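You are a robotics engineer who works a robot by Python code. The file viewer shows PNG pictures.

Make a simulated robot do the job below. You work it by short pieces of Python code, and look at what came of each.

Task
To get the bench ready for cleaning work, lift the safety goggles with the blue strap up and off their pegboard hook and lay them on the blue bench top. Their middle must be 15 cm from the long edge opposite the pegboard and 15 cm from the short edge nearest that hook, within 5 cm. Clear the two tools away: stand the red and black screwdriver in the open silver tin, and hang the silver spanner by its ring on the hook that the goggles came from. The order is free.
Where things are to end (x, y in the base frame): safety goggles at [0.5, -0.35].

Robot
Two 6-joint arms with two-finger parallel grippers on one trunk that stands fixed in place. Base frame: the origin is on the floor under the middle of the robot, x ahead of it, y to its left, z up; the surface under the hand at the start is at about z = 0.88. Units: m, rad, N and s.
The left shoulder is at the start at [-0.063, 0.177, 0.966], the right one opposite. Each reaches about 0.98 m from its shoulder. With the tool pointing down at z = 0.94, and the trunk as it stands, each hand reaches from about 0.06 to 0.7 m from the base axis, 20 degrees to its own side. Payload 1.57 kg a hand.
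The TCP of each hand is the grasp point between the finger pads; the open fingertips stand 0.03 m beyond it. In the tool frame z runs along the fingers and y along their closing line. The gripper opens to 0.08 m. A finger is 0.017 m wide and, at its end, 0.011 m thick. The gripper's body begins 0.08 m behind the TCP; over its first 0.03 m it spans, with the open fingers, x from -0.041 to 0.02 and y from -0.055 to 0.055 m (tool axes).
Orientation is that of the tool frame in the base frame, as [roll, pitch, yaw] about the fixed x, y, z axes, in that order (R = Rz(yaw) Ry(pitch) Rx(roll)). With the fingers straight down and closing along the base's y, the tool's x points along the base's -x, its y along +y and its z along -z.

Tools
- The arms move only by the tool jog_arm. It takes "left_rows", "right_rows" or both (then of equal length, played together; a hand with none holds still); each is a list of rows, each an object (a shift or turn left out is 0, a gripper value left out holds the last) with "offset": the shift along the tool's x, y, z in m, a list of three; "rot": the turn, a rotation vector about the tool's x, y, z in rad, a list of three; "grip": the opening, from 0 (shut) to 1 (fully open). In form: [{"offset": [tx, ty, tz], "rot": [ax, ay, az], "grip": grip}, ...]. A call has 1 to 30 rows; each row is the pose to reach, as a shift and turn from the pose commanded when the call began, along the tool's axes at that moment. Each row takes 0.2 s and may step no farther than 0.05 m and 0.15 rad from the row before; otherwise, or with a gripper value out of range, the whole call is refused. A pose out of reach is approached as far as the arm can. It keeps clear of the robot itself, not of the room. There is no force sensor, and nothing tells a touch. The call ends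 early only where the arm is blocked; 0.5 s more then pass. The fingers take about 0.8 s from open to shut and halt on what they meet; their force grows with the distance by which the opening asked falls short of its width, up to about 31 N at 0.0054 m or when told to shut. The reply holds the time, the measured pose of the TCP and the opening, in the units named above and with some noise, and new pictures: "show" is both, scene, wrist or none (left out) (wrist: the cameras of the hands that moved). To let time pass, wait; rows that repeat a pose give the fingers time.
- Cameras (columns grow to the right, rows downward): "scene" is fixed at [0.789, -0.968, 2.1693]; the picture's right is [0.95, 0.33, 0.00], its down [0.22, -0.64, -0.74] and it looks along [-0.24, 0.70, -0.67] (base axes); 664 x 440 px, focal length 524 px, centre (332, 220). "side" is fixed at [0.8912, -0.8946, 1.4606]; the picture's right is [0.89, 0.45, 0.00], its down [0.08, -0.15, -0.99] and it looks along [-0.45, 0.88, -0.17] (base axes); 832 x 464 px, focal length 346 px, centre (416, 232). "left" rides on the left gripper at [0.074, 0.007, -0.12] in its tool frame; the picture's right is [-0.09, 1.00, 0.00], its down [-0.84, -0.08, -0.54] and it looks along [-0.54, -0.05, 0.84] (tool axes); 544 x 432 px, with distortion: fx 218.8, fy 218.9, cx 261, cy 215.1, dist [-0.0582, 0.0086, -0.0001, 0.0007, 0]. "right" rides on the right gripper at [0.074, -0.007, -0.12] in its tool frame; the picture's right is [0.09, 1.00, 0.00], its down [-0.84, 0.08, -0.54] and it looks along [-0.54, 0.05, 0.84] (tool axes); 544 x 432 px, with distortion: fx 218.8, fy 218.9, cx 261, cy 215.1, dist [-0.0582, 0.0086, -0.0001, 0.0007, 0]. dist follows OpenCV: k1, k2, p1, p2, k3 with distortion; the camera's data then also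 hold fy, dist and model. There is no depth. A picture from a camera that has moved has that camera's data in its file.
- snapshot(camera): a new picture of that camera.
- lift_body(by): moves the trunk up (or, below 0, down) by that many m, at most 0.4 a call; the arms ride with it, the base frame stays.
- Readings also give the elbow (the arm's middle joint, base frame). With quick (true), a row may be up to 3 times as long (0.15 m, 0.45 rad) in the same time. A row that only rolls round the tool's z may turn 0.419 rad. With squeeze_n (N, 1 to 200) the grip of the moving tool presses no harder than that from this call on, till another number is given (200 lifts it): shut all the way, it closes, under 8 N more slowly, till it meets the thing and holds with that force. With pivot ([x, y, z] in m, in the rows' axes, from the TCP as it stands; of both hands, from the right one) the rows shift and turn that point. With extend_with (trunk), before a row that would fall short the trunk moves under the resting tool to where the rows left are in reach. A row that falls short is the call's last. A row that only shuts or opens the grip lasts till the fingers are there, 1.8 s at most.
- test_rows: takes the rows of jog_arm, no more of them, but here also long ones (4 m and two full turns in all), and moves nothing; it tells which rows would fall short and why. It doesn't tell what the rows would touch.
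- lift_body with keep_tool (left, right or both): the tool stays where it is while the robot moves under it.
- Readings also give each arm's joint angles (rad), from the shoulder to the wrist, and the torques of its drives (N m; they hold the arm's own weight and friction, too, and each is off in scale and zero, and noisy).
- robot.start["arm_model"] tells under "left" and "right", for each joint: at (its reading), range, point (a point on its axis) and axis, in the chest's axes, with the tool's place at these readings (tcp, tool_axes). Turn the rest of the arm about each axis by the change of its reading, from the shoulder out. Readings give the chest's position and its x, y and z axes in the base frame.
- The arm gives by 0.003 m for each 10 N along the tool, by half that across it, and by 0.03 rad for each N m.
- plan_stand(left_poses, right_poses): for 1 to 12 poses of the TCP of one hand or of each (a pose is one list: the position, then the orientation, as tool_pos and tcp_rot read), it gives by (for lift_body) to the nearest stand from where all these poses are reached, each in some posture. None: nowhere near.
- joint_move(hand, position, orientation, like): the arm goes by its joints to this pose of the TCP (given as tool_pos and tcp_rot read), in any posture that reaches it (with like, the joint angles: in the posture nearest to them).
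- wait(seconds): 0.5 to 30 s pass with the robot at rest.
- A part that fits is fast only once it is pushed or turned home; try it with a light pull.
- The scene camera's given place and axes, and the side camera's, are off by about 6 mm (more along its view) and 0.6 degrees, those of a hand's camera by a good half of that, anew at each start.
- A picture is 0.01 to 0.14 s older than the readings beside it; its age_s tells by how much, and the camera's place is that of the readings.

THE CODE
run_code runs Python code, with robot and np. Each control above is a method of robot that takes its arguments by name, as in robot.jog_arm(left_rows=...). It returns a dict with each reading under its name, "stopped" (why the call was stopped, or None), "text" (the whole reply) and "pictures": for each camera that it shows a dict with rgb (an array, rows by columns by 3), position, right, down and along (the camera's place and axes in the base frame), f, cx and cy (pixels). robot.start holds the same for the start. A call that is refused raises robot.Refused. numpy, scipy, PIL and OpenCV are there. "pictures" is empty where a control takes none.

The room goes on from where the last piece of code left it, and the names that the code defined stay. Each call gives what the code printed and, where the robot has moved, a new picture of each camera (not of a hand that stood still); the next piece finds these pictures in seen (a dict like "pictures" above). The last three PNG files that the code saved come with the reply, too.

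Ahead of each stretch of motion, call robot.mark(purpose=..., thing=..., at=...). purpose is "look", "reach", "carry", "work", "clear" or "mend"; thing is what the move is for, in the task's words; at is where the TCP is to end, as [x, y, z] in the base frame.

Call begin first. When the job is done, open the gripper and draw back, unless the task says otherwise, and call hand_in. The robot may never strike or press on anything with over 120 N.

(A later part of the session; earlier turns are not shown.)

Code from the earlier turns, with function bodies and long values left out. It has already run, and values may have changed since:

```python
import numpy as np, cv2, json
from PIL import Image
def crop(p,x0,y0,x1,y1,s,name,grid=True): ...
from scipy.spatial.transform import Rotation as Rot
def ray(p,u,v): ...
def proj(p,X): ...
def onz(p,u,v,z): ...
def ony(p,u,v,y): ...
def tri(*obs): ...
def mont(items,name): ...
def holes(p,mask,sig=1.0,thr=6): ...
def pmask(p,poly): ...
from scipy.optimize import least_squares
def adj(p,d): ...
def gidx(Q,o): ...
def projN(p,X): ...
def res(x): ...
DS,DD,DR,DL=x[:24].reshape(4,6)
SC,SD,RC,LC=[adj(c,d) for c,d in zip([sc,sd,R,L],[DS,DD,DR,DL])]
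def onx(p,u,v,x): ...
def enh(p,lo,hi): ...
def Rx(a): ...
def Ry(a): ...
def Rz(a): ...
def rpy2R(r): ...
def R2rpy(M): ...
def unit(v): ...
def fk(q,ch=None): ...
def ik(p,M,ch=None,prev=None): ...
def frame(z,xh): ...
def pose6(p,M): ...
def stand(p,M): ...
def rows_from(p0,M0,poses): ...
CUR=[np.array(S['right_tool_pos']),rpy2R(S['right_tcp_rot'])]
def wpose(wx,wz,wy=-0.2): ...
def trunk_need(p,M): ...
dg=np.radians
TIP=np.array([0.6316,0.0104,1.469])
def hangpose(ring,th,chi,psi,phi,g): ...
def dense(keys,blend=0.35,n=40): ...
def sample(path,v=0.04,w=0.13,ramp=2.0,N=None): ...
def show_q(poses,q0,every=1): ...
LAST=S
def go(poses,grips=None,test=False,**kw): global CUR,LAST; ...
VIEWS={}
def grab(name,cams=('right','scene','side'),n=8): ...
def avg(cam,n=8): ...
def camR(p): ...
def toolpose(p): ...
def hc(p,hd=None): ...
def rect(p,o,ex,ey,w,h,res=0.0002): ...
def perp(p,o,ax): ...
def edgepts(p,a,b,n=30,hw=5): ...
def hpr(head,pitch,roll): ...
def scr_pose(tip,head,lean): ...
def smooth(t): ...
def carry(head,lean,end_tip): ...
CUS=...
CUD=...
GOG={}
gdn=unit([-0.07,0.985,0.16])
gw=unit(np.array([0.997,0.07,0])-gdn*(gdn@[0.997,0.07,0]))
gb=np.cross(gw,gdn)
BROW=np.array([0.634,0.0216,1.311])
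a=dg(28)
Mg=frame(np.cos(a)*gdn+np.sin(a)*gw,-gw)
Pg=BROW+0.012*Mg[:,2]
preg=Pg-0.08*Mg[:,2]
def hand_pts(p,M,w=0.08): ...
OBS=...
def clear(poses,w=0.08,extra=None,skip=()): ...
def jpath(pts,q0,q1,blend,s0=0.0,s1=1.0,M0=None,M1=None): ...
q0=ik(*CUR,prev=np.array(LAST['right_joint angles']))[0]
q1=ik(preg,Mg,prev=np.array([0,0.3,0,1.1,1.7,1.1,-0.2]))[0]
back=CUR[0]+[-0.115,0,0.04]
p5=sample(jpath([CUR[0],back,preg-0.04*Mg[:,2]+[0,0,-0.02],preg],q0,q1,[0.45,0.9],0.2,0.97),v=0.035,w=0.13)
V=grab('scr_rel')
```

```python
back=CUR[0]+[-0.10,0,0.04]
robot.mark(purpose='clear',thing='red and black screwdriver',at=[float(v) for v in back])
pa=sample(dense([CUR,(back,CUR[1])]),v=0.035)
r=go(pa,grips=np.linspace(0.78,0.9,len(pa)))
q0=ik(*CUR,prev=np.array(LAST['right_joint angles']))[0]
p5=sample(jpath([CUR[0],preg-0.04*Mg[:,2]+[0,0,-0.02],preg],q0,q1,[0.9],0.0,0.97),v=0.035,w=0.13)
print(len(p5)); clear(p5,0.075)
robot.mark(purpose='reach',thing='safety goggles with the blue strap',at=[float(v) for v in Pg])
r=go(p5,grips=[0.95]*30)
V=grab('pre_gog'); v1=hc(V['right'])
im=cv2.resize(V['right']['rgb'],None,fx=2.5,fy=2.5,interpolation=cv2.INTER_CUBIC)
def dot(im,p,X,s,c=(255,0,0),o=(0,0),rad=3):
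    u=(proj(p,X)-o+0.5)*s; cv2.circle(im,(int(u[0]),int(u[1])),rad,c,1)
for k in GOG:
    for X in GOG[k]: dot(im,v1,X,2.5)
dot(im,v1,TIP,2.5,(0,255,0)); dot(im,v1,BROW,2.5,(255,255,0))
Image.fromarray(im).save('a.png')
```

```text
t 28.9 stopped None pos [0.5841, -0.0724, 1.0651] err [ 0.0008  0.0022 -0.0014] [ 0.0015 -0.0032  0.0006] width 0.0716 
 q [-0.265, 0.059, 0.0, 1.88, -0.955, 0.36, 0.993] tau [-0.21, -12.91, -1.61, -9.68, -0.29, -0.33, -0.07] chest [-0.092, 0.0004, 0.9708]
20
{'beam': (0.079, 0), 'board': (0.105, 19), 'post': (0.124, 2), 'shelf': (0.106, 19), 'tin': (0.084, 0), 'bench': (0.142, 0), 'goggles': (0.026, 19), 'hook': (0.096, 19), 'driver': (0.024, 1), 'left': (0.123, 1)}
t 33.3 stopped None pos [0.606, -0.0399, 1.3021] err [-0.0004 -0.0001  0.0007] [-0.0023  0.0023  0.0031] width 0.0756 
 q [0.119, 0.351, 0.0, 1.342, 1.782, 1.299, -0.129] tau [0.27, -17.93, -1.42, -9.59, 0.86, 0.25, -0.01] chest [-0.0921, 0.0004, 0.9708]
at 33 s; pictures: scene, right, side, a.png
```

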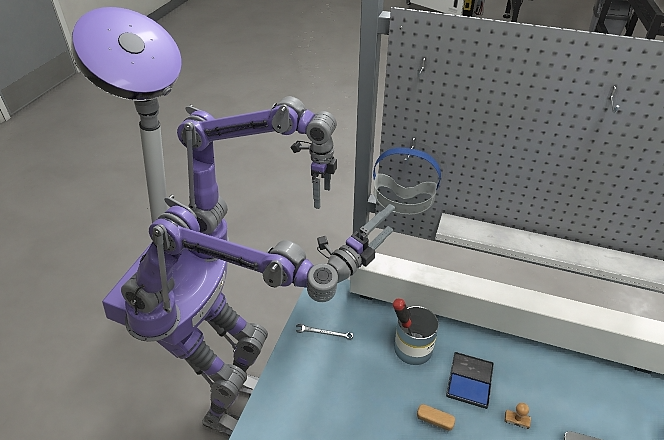

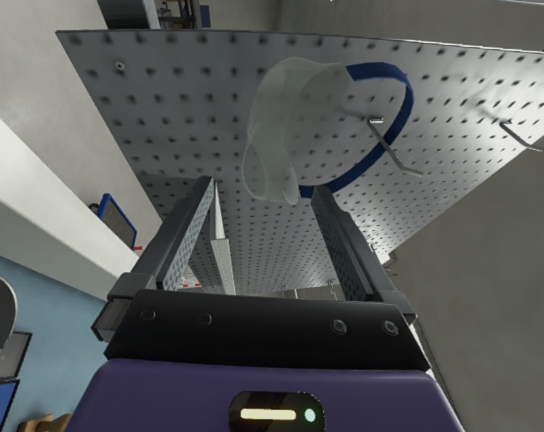

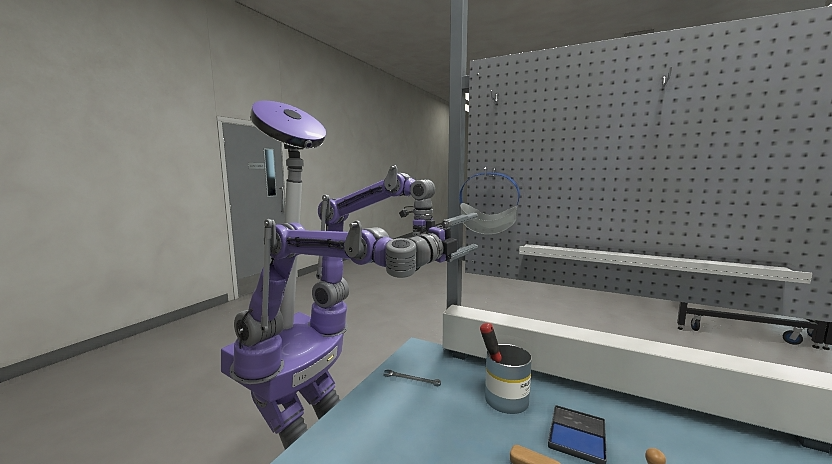

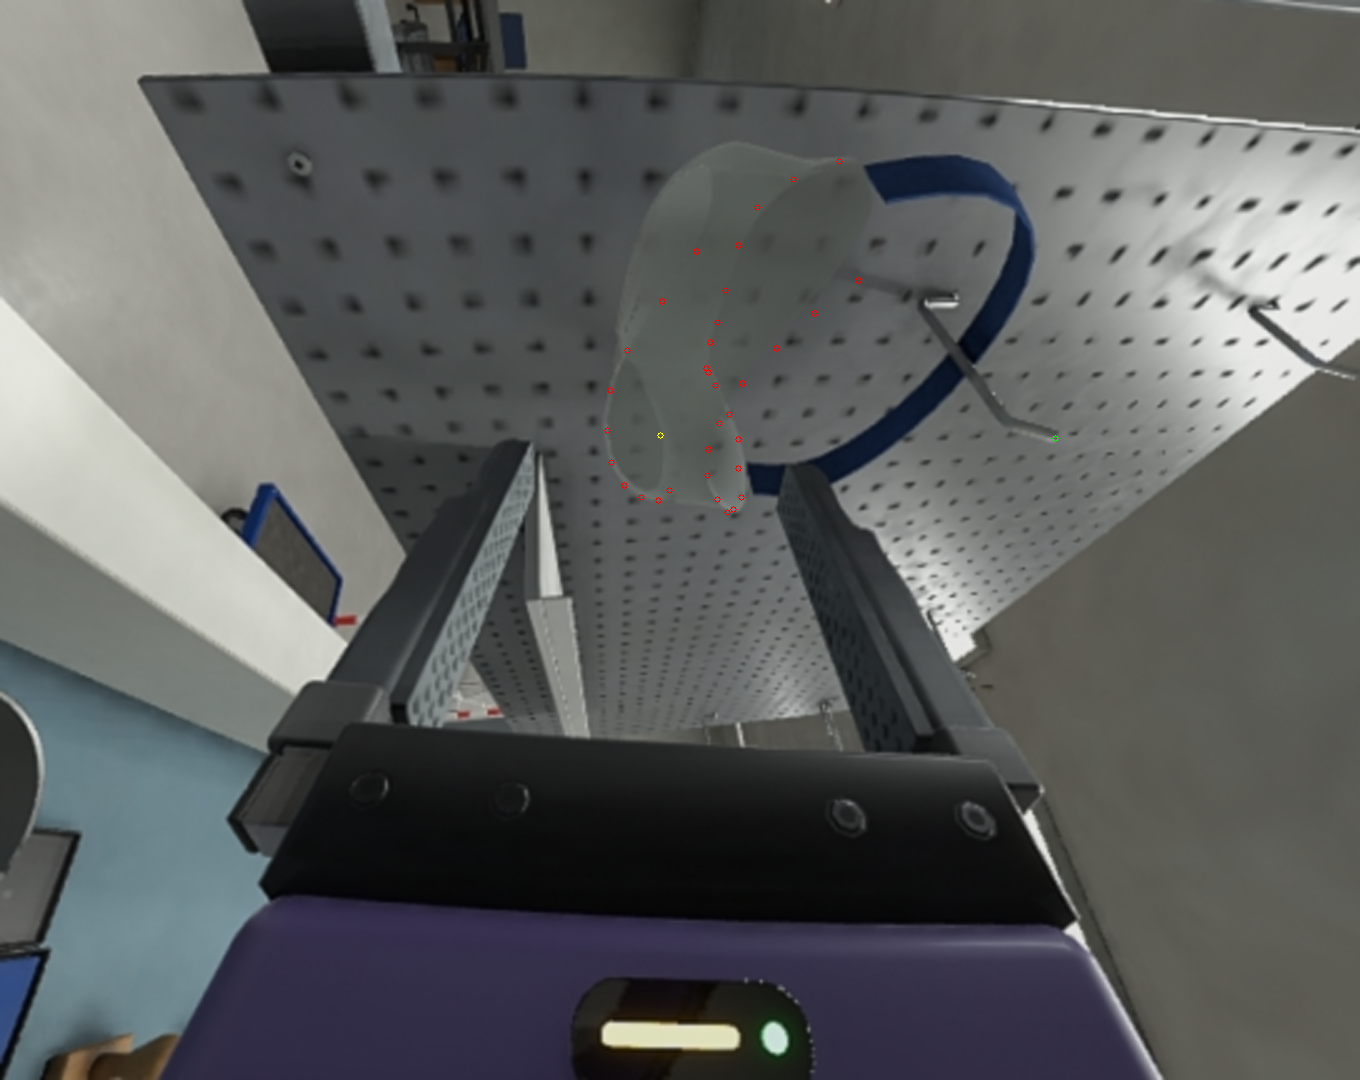

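```python
p6=sample(dense([CUR,(Pg,Mg)]),v=0.025)
r=go(p6+[(Pg,Mg)],grips=list(np.linspace(0.95,0.85,len(p6)))+[0.0],squeeze_n=20)
V=grab('gog_grasp')
crop(V['right'],130,0,544,320,3,'a.png')
mont([(V['scene'],350,125,460,240,6),(V['side'],430,155,540,270,6)],'b.png')
```

```text
t 36.2 stopped None pos [0.636, 0.0338, 1.3174] err [-0.0029  0.0014  0.0047] [ 0.0157 -0.0156  0.0054] width 0.0466 
 q [-0.021, 0.464, 0.0, 1.244, 1.815, 1.173, -0.176] tau [1.18, -16.0, -1.33, -4.19, -2.1, -1.39, 0.2] chest [-0.0947, 0.0003, 0.9707]
at 36 s; pictures: scene, right, side, a.png, b.png
```

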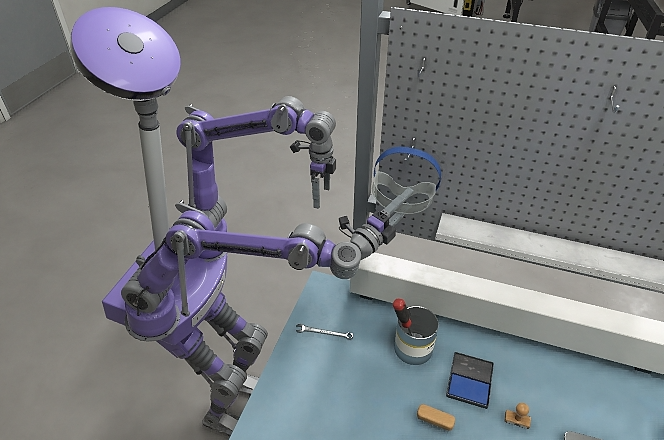

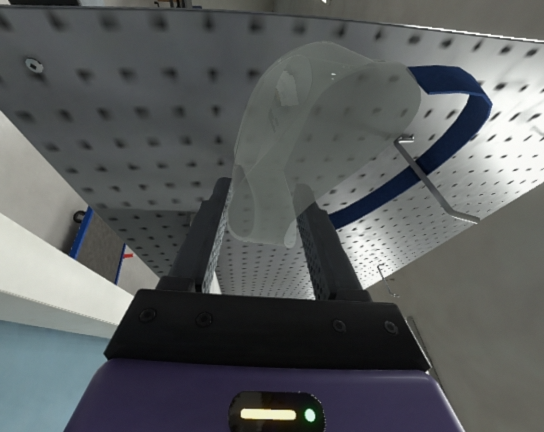

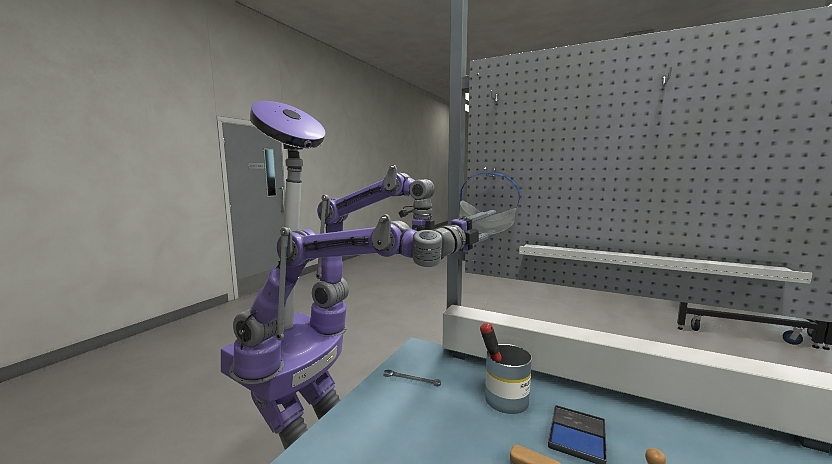

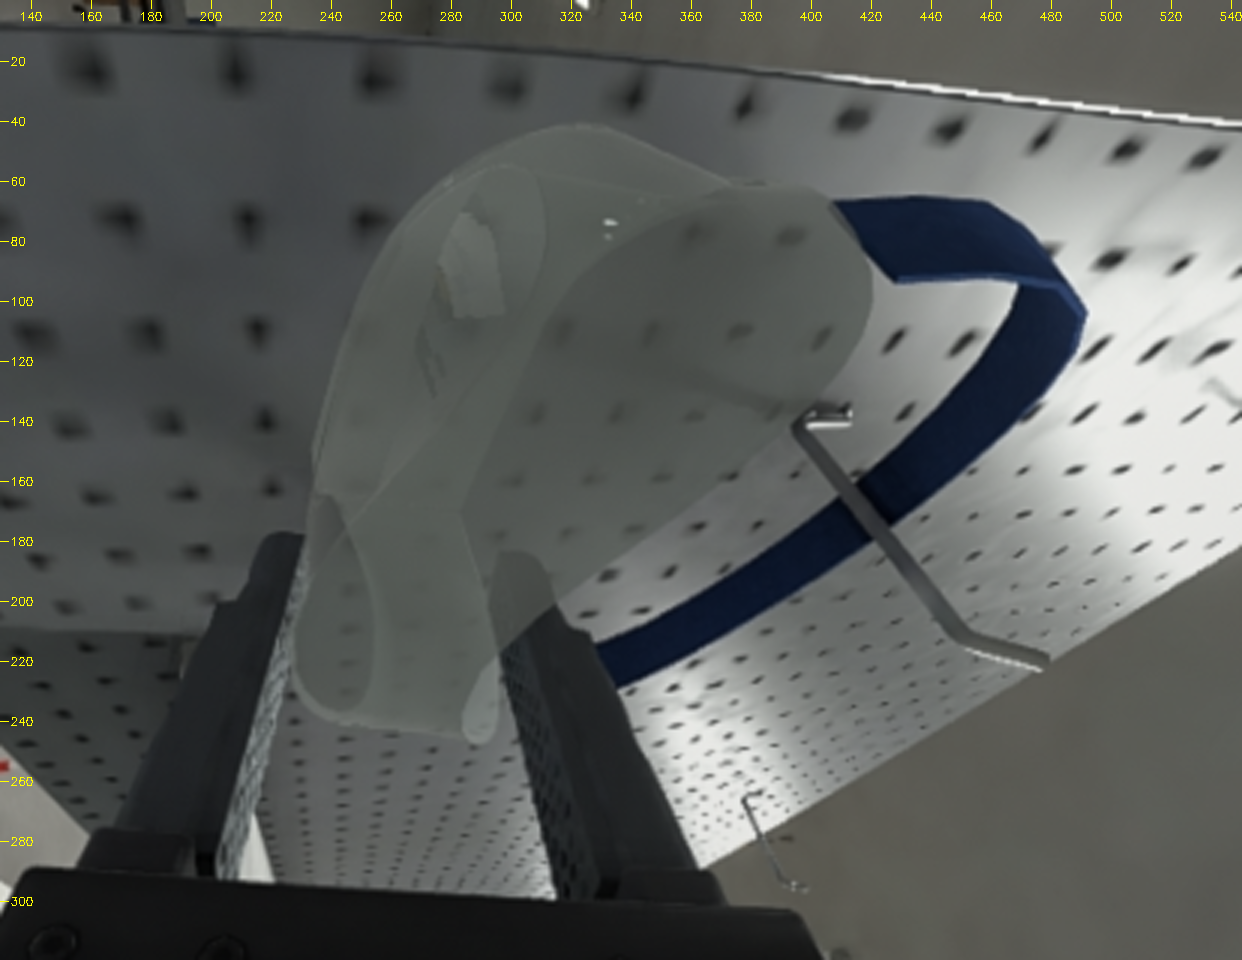

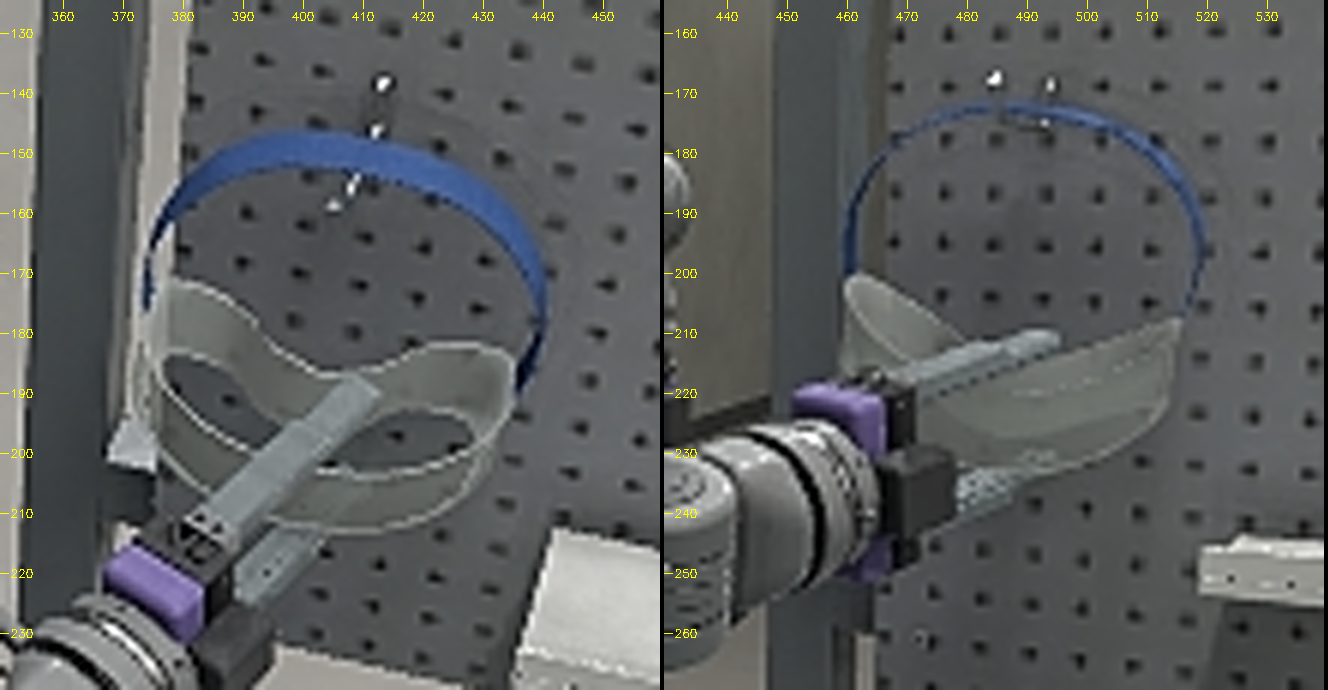

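```python
robot.mark(purpose='carry',thing='safety goggles with the blue strap',at=[0.5,-0.40,0.94])
up=Pg+[0,-0.004,0.040]
r=go(sample(dense([CUR,(up,Mg)]),v=0.018),grips=[0]*30)
V=grab('gog_up')
crop(V['right'],130,0,544,320,3,'a.png')
mont([(V['scene'],350,110,460,230,6),(V['side'],430,145,540,265,6)],'b.png')
```

```text
t 37.5 stopped None pos [0.6384, 0.0276, 1.3526] err [-0.0005 -0.0008 -0.0001] [0.0041 0.0003 0.0015] width 0.0455 
 q [-0.012, 0.511, 0.0, 1.079, 1.796, 1.175, -0.161] tau [-0.3, -21.11, -1.43, -8.61, 1.15, 0.33, -0.08] chest [-0.0921, 0.0004, 0.9715]
at 38 s; pictures: scene, right, side, a.png, b.png
```

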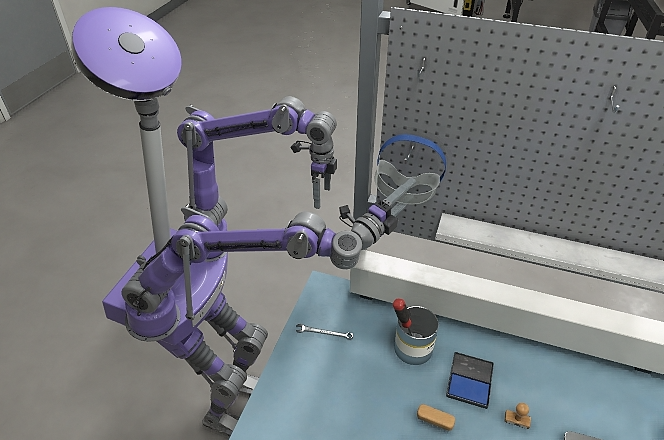

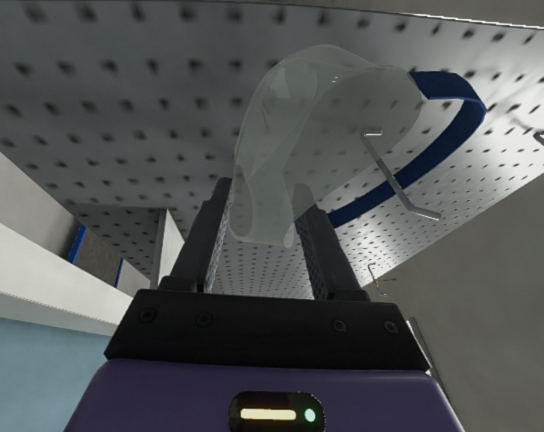

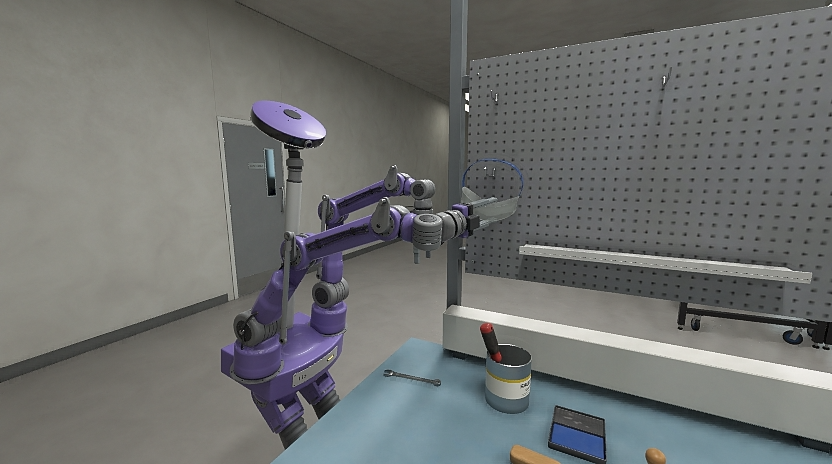

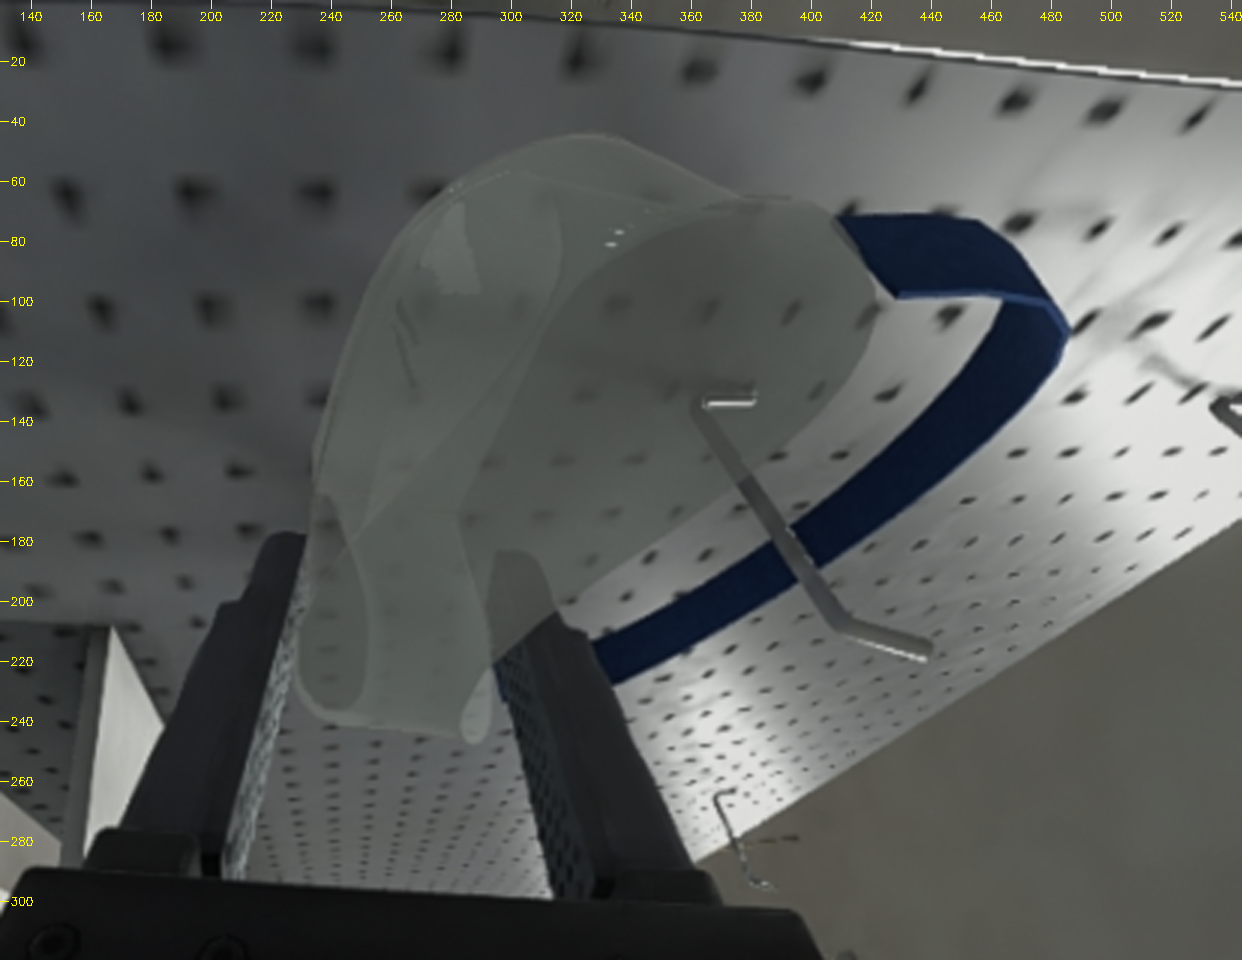

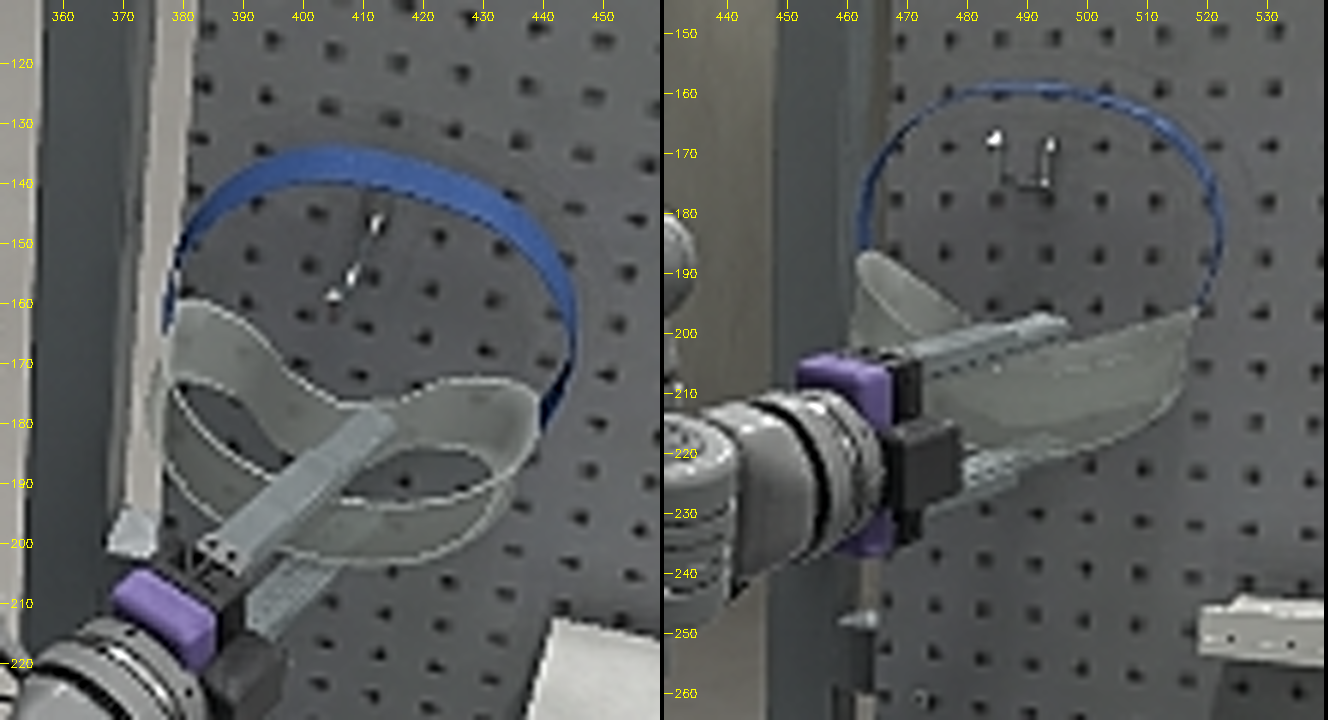

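```python
su,du,hu=adj(V['scene'],DS),adj(V['side'],DD),hc(V['right'])
def cdense(X,n=200):
    from scipy.interpolate import CubicSpline
    s=np.r_[0,np.cumsum(np.linalg.norm(np.diff(X,axis=0),axis=1))]; return CubicSpline(s,X)(np.linspace(0,s[-1],n))
GC={k:cdense(GOG[k]) for k in GOG}
obs=[(su,'ntop',[(379.8,159.5),(387.8,161.5),(393.7,167),(399.5,173.7),(406.2,177),(416.2,177),(422.8,173.7),(431.2,172.5),(437.8,173.7)]),
(su,'btop',[(383.7,182),(392.8,189.5),(406.2,193.2),(416.2,193.3),(427.8,190.7),(435.3,184.8)]),
(su,'bbot',[(384.5,195.8),(397.8,202),(412.8,203.5),(422.8,201.5),(431.2,197)]),
(du,'bbot',[(515.5,211.2),(507.2,216.5),(495.5,219.8)]),(du,'btop',[(518.5,196.2),(462,188)]),(du,'ntop',[(468,188),(474,193.5)]),
(hu,'btop',[(380,66),(345,80),(322,100),(300,133),(284,168),(289,195),(293,225)]),
(hu,'ntop',[(420,105),(400,141),(355,172),(325,194)]),(hu,'bbot',[(229,205),(231,228),(245,241),(245,172)])]
def xf(x,X): return (X-BROW)@Rot.from_rotvec(x[3:]).as_matrix().T+BROW+x[:3]
def resg(x):
    r=[]
    for c,k,uv in obs:
        U=np.array([proj(c,X) for X in xf(x,GC[k])[::2]]); wt=0.35 if c is hu else 1
        from scipy.spatial import cKDTree
        Ud=cdense(U,1000)
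        r+=list(cKDTree(Ud).query(np.array(uv))[0]*wt)
    return np.array(r)
sg=least_squares(resg,[0,0,0.04,0,0.08,0],x_scale=[.001]*3+[.01]*3,loss='soft_l1',diff_step=None,max_nfev=40); xg=sg.x; print(xg,resg(xg).round(1))
im=cv2.resize(V['right']['rgb'],None,fx=2.5,fy=2.5,interpolation=cv2.INTER_CUBIC)
for k in GOG:
    for X in xf(xg,GC[k][::6]): dot(im,hu,X,2.5,rad=2)
Image.fromarray(im[:700,400:]).save('a.png')
print('strap top',tri((su,413,137.3),(du,494,158.8)),xf(xg,np.array([0.6324,0.0634,1.4547])))
h1,h2,h3=hc(VIEWS['pre_gog']['right']),hc(VIEWS['gog_grasp']['right']),hu
mont([(VIEWS['pre_gog']['right'],360,110,435,185,7),(VIEWS['gog_up']['right'],355,120,450,230,6)],'b.png')
```

```text
[-0.0112  0.0106  0.0291  0.1057  0.0133 -0.2418] [ 2.   2.9  4.2  2.9  1.8  1.2  0.3  0.8  2.5  1.1  0.2  0.1  0.4  1.
  2.4  2.9  2.1  0.9  0.9  1.9  4.5  1.9  0.6  4.5  8.2  2.8  0.3  5.9
  4.8  5.1  3.   0.6  4.4  2.5 33.  38.3 23.6 11.1  4.9  1.3  0.  12.4]
strap top (array([0.6378, 0.0678, 1.4927]), [0.0025, 0.0025]) [0.6313 0.0577 1.4873]
at 38 s; pictures: a.png, b.png
```

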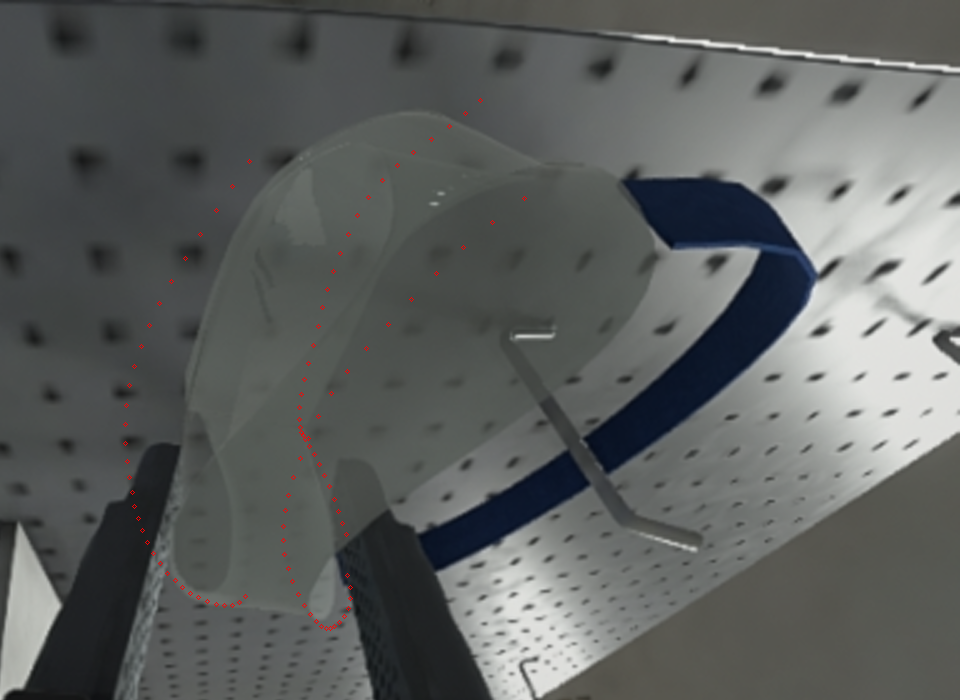

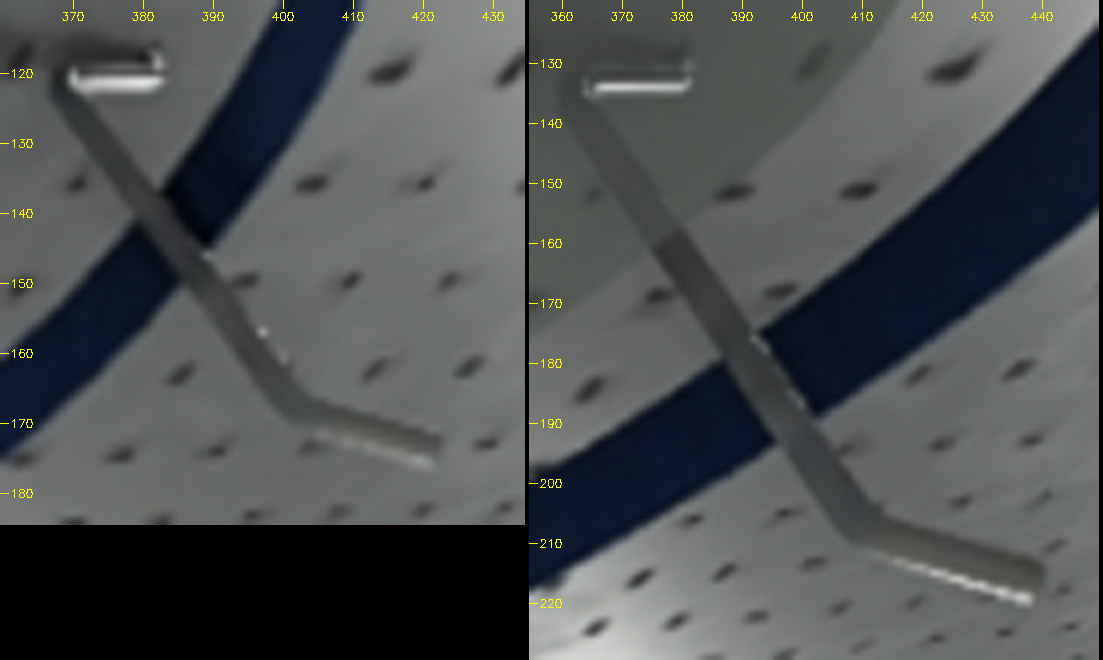

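```python
obs[6]=(hu,'ntop',[(380,66),(345,80),(322,100),(300,133),(284,168),(289,195),(293,225)])
obs[7]=(hu,'btop',[(400,141),(355,172),(325,194),(290,222)])
sg=least_squares(resg,[0,0,0.04,0,0.08,0],x_scale=[.001]*3+[.01]*3,loss='soft_l1',max_nfev=40); xg=sg.x; print(xg,resg(xg).round(1))
im=cv2.resize(V['right']['rgb'],None,fx=2.5,fy=2.5,interpolation=cv2.INTER_CUBIC)
for k in GOG:
    for X in xf(xg,GC[k][::6]): dot(im,hu,X,2.5,rad=2)
Image.fromarray(im[:700,400:]).save('a.png')
print('strap top',xf(xg,np.array([0.6324,0.0634,1.4547])))
print('tip',tri((h1,422,174.3),(h3,439.5,217),(h2,478,220.5),(SD,484.6,167.5),(SC,405,158.7)))
print('tip on plane',onx(h1,422,174.3,0.6318),onx(h3,439.5,217,0.6318),onx(h2,478,220.5,0.6318))
print('bend',onx(h1,402.5,168,0.6318),onx(h3,410.5,207.5,0.6318),onx(h2,450,211,0.6318))
print('root',onx(h1,368.5,122,0.6318),onx(h3,363,135,0.6318))
X=onx(h3,393,183,0.6318); print('wire',np.linalg.norm(onx(h3,389.5,185,0.6318)-onx(h3,395.5,181,0.6318)),6.7/218.8*((X-h3['position'])@h3['along']),X)
```

```text
[-0.0026 -0.003   0.0377 -0.0045  0.1011 -0.0292] [0.7 0.3 1.3 1.1 0.6 0.6 0.  0.5 0.5 0.2 0.6 0.  0.6 0.8 0.9 1.1 0.6 0.
 0.1 0.2 2.1 1.1 0.3 1.2 3.7 0.5 0.7 0.1 1.5 2.4 0.1 0.4 0.1 5.7 1.6 0.4
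 0.4 0.9 0.5 1.3 1.3 0. ]
strap top [0.6455 0.0608 1.4916]
tip (array([0.6309, 0.0113, 1.4693]), [0.0004, 0.0005, 0.0012, 0.0004, 0.001])
tip on plane [0.6318 0.0115 1.4701] [0.6318 0.0121 1.4712] [0.6318 0.0126 1.4728]
bend [0.6318 0.0209 1.4526] [0.6318 0.0213 1.4533] [0.6318 0.0226 1.4541]
root [0.6318 0.0982 1.4479] [0.6318 0.0992 1.4498]
wire 0.007699568277068976 0.004820486138905043 [0.6318 0.0436 1.4509]
at 38 s; pictures: a.png
```

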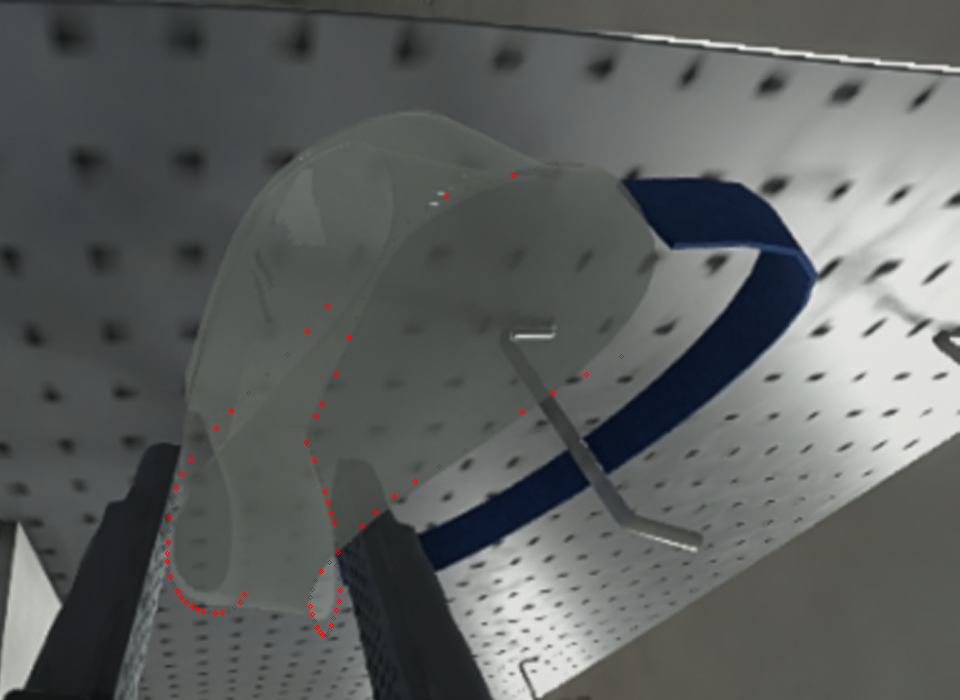

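```python
S_nb=[(377.7,188.1),(382.4,185.7),(387.9,186.8),(392.4,190.4),(397,195.4),(404.2,198.4),(412.4,197),(417.9,194.2),(424.2,193),(430.6,195.9)]
D_nb=cdense(np.array([(463.1,220),(466.8,217.2),(473.1,219),(479.5,223.6),(485.9,226.6),(492.2,226.8),(499.5,224.2),(505.9,221.3),(512.2,220)]),300)
GOG['nbot']=np.array([min((tri((SC,)+uv,(SD,)+tuple(w)) for w in D_nb),key=lambda r:r[1][0])[0] for uv in S_nb]); print(GOG['nbot'])
tt=np.linspace(0,np.pi,13)
strap=np.array([[0.633+0.079*np.cos(t),0.052+0.008*np.cos(t)+0.0114*np.sin(t)+s*0.0105,1.385+0.07*np.sin(t)] for t in tt for s in(-1,1)])
allp=np.r_[np.concatenate(list(GOG.values())),strap]
from scipy.spatial import ConvexHull
hull=ConvexHull(allp); com=np.array([0.633,0.055,1.345])
for sx,eq in zip(hull.simplices,hull.equations):
    if eq[1]>0.9:
        ar=np.linalg.norm(np.cross(allp[sx[1]]-allp[sx[0]],allp[sx[2]]-allp[sx[0]]))/2
        if ar>4e-4: print(eq,ar.round(4),allp[sx].round(3).tolist())
```

```text
[[0.5623 0.0625 1.3253]
 [0.5713 0.0751 1.326 ]
 [0.584  0.0845 1.3185]
 [0.5968 0.0842 1.3101]
 [0.6119 0.0741 1.3052]
 [0.6315 0.0722 1.3019]
 [0.6512 0.0793 1.3064]
 [0.6631 0.0873 1.3127]
 [0.6785 0.0877 1.3204]
 [0.6963 0.0745 1.326 ]]
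[-0.0416  0.9966 -0.071   0.0337] 0.0015 [[0.583, 0.087, 1.352], [0.584, 0.085, 1.318], [0.672, 0.091, 1.351]]
[-0.0405  0.9964 -0.0741  0.0372] 0.0015 [[0.663, 0.087, 1.313], [0.584, 0.085, 1.318], [0.672, 0.091, 1.351]]
[ 0.0132  0.9889  0.1478 -0.2981] 0.0009 [[0.653, 0.076, 1.453], [0.672, 0.076, 1.446], [0.672, 0.091, 1.351]]
[-0.0402  0.9896  0.1382 -0.2493] 0.0045 [[0.653, 0.076, 1.453], [0.583, 0.087, 1.352], [0.672, 0.091, 1.351]]
[-0.0632  0.9861  0.1538 -0.2566] 0.0011 [[0.653, 0.076, 1.453], [0.583, 0.087, 1.352], [0.633, 0.074, 1.455]]
[ 0.1088  0.9832  0.1463 -0.3597] 0.0008 [[0.689, 0.076, 1.434], [0.672, 0.076, 1.446], [0.672, 0.091, 1.351]]
[ 0.2149  0.969   0.1222 -0.3972] 0.0006 [[0.688, 0.086, 1.36], [0.689, 0.076, 1.434], [0.672, 0.091, 1.351]]
[ 0.2246  0.9668  0.1218 -0.4031] 0.0005 [[0.688, 0.086, 1.36], [0.689, 0.076, 1.434], [0.701, 0.075, 1.42]]
[-0.1389  0.9722  0.1885 -0.2581] 0.001 [[0.613, 0.071, 1.453], [0.583, 0.087, 1.352], [0.633, 0.074, 1.455]]
[-0.3413  0.9146  0.2168 -0.1734] 0.0008 [[0.594, 0.068, 1.446], [0.577, 0.065, 1.434], [0.583, 0.087, 1.352]]
[-0.2306  0.9497  0.2116 -0.234 ] 0.0009 [[0.594, 0.068, 1.446], [0.613, 0.071, 1.453], [0.583, 0.087, 1.352]]
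[-0.3469  0.9127  0.2159 -0.1687] 0.0006 [[0.57, 0.08, 1.36], [0.577, 0.065, 1.434], [0.583, 0.087, 1.352]]
at 38 s; pictures: none, as the robot has not moved
```

```python
pn,Mn=np.array(LAST['right_tool_pos']),rpy2R(LAST['right_tcp_rot'])
pn,Mn=CUR[0].copy(),CUR[1].copy()
Rg=Rot.from_rotvec(xg[3:]).as_matrix()
G_t=(xf(xg,allp)-pn)@Mn; mid_t=(xf(xg,np.array([0.633,0.052,1.374]))-pn)@Mn
n_t=Mn.T@Rg@unit([-0.04,0.998,0.045]); w_t=Mn.T@Rg@gw
w_t=unit(w_t-n_t*(n_t@w_t)); 
Ml=np.c_[[1,0,0],[0,-1,0],[0,0,-1.]]@np.c_[w_t,np.cross(n_t,w_t),n_t].T
low=(G_t@Ml.T)[:,2].min(); Pl=np.array([0.5,-0.340,0])-Ml@mid_t; Pl[2]=0.8795-low
print(Pl,Ml,ik(Pl,Ml)); GW=Pl+G_t@Ml.T; print(GW.min(0),GW.max(0))
out=pn+[-0.012,-0.125,0.003]
hover=Pl+[0,0,0.02]
p7=sample(dense([(pn,Mn),(out,Mn),(Pl+[0.01,0.015,0.16],Ml),(hover,Ml)],[0.3,0.8]),v=0.035,w=0.12)
print(len(p7)); show_q(p7,LAST['right_joint angles'],3)
clear(p7,0.046,extra=G_t,skip=('goggles',)); 
for p,M in p7[:9]: W=p+G_t@M.T; s=W[-26:][10:16]; print(s[:,1].max().round(3),s[:,2].min().round(3))
go(p7,test=True)
```

```text
[ 0.507  -0.3973  0.9386] [[-0.9121 -0.0915  0.3996]
 [-0.0361  0.9889  0.1442]
 [-0.4084  0.1171 -0.9053]] (array([ 0.5138,  0.3195,  0.    ,  1.8256,  0.4401,  1.1605, -0.6862]), np.float64(0.48186853686273784))
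[ 0.4203 -0.4208  0.8795] [ 0.5797 -0.2591  0.9529]
23
0 [0.638 0.02  1.353] [ 0.    0.51  0.    1.08  1.79  1.19 -0.16] 0.633
3 [ 0.629 -0.071  1.354] [ 0.17  0.5   0.    1.08  1.78  1.35 -0.12] 0.633
6 [ 0.607 -0.148  1.31 ] [ 0.32  0.52  0.    1.04  1.52  1.47 -0.2 ] 0.637
9 [ 0.584 -0.208  1.255] [ 0.41  0.51  0.    1.03  1.22  1.49 -0.34] 0.638
12 [ 0.56  -0.269  1.2  ] [ 0.46  0.44  0.    1.08  0.93  1.43 -0.49] 0.627
15 [ 0.537 -0.331  1.141] [ 0.49  0.34  0.    1.21  0.66  1.3  -0.61] 0.598
18 [ 0.517 -0.379  1.056] [ 0.51  0.26  0.    1.47  0.48  1.18 -0.67] 0.542
21 [ 0.508 -0.396  0.967] [ 0.52  0.29  0.    1.74  0.44  1.16 -0.69] 0.494
22 [ 0.507 -0.397  0.959] [ 0.52  0.3   0.    1.77  0.44  1.16 -0.69] 0.49
max joint step [0.06 0.04 0.   0.1  0.1  0.06 0.05]
{'beam': (0.256, 15), 'board': (0.026, 0), 'post': (0.068, 0), 'shelf': (0.083, 0), 'tin': (0.167, 16), 'bench': (0.02, 22), 'hook': (0.02, 0), 'driver': (0.13, 14), 'left': (0.154, 0)}
0.064 1.488
0.039 1.488
0.006 1.489
-0.027 1.489
-0.051 1.477
-0.061 1.453
-0.067 1.427
-0.074 1.399
-0.082 1.369
TEST: every row is in reach
at 38 s; pictures: scene, side
```

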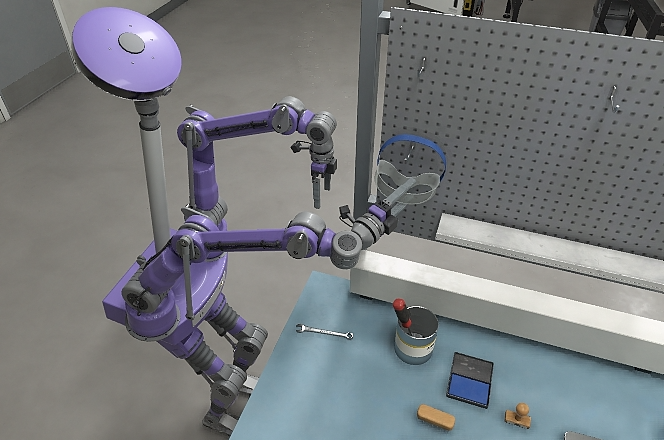

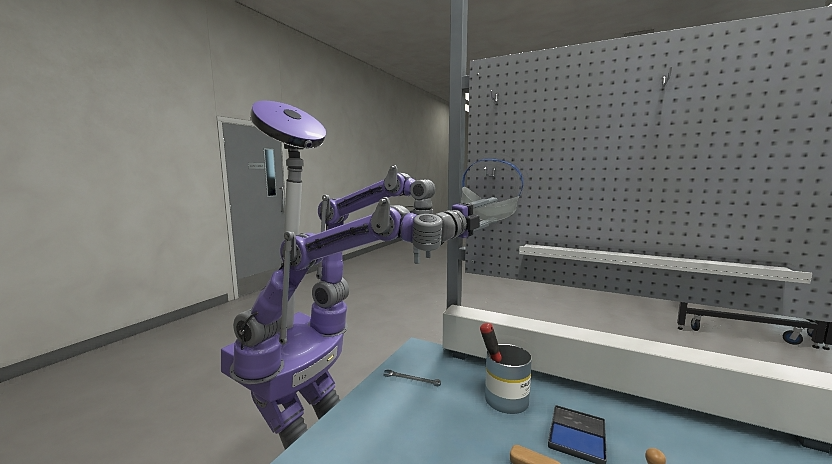

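```python
hover=Pl+[0,0,0.045]
p7=sample(dense([(pn,Mn),(out,Mn),(Pl+[0.01,0.015,0.16],Ml),(hover,Ml)],[0.3,0.8]),v=0.035,w=0.12)
robot.mark(purpose='carry',thing='safety goggles with the blue strap',at=[float(v) for v in Pl])
r=go(p7,grips=[0]*30)
V=grab('gog_hover'); hh=hc(V['right'])
im=cv2.resize(V['right']['rgb'],None,fx=2.5,fy=2.5,interpolation=cv2.INTER_CUBIC)
for X in CUR[0]+G_t@CUR[1].T: dot(im,hh,X,2.5,rad=3)
Image.fromarray(im[:800,300:]).save('a.png')
ims=[]
for c,d,o in(('scene',DS,(260,340)),('side',DD,(320,364))):
    im=cv2.resize(V[c]['rgb'][o[1]:o[1]+100,o[0]:o[0]+120],None,fx=6,fy=6,interpolation=cv2.INTER_CUBIC)
    for X in CUR[0]+G_t@CUR[1].T: dot(im,adj(V[c],d),X,6,o=np.array(o),rad=2)
    ims.append(im)
Image.fromarray(np.hstack(ims)).save('b.png')
```

```text
t 42.4 stopped None pos [0.5066, -0.3978, 0.9813] err [-0.0004 -0.0005 -0.0023] [-0.0001  0.0007  0.0051] width 0.0455 
 q [0.52, 0.279, 0.0, 1.7, 0.443, 1.164, -0.698] tau [1.63, -16.9, -1.48, -8.92, 0.49, -0.17, -0.08] chest [-0.092, 0.0004, 0.9715]
at 42 s; pictures: scene, right, side, a.png, b.png
```

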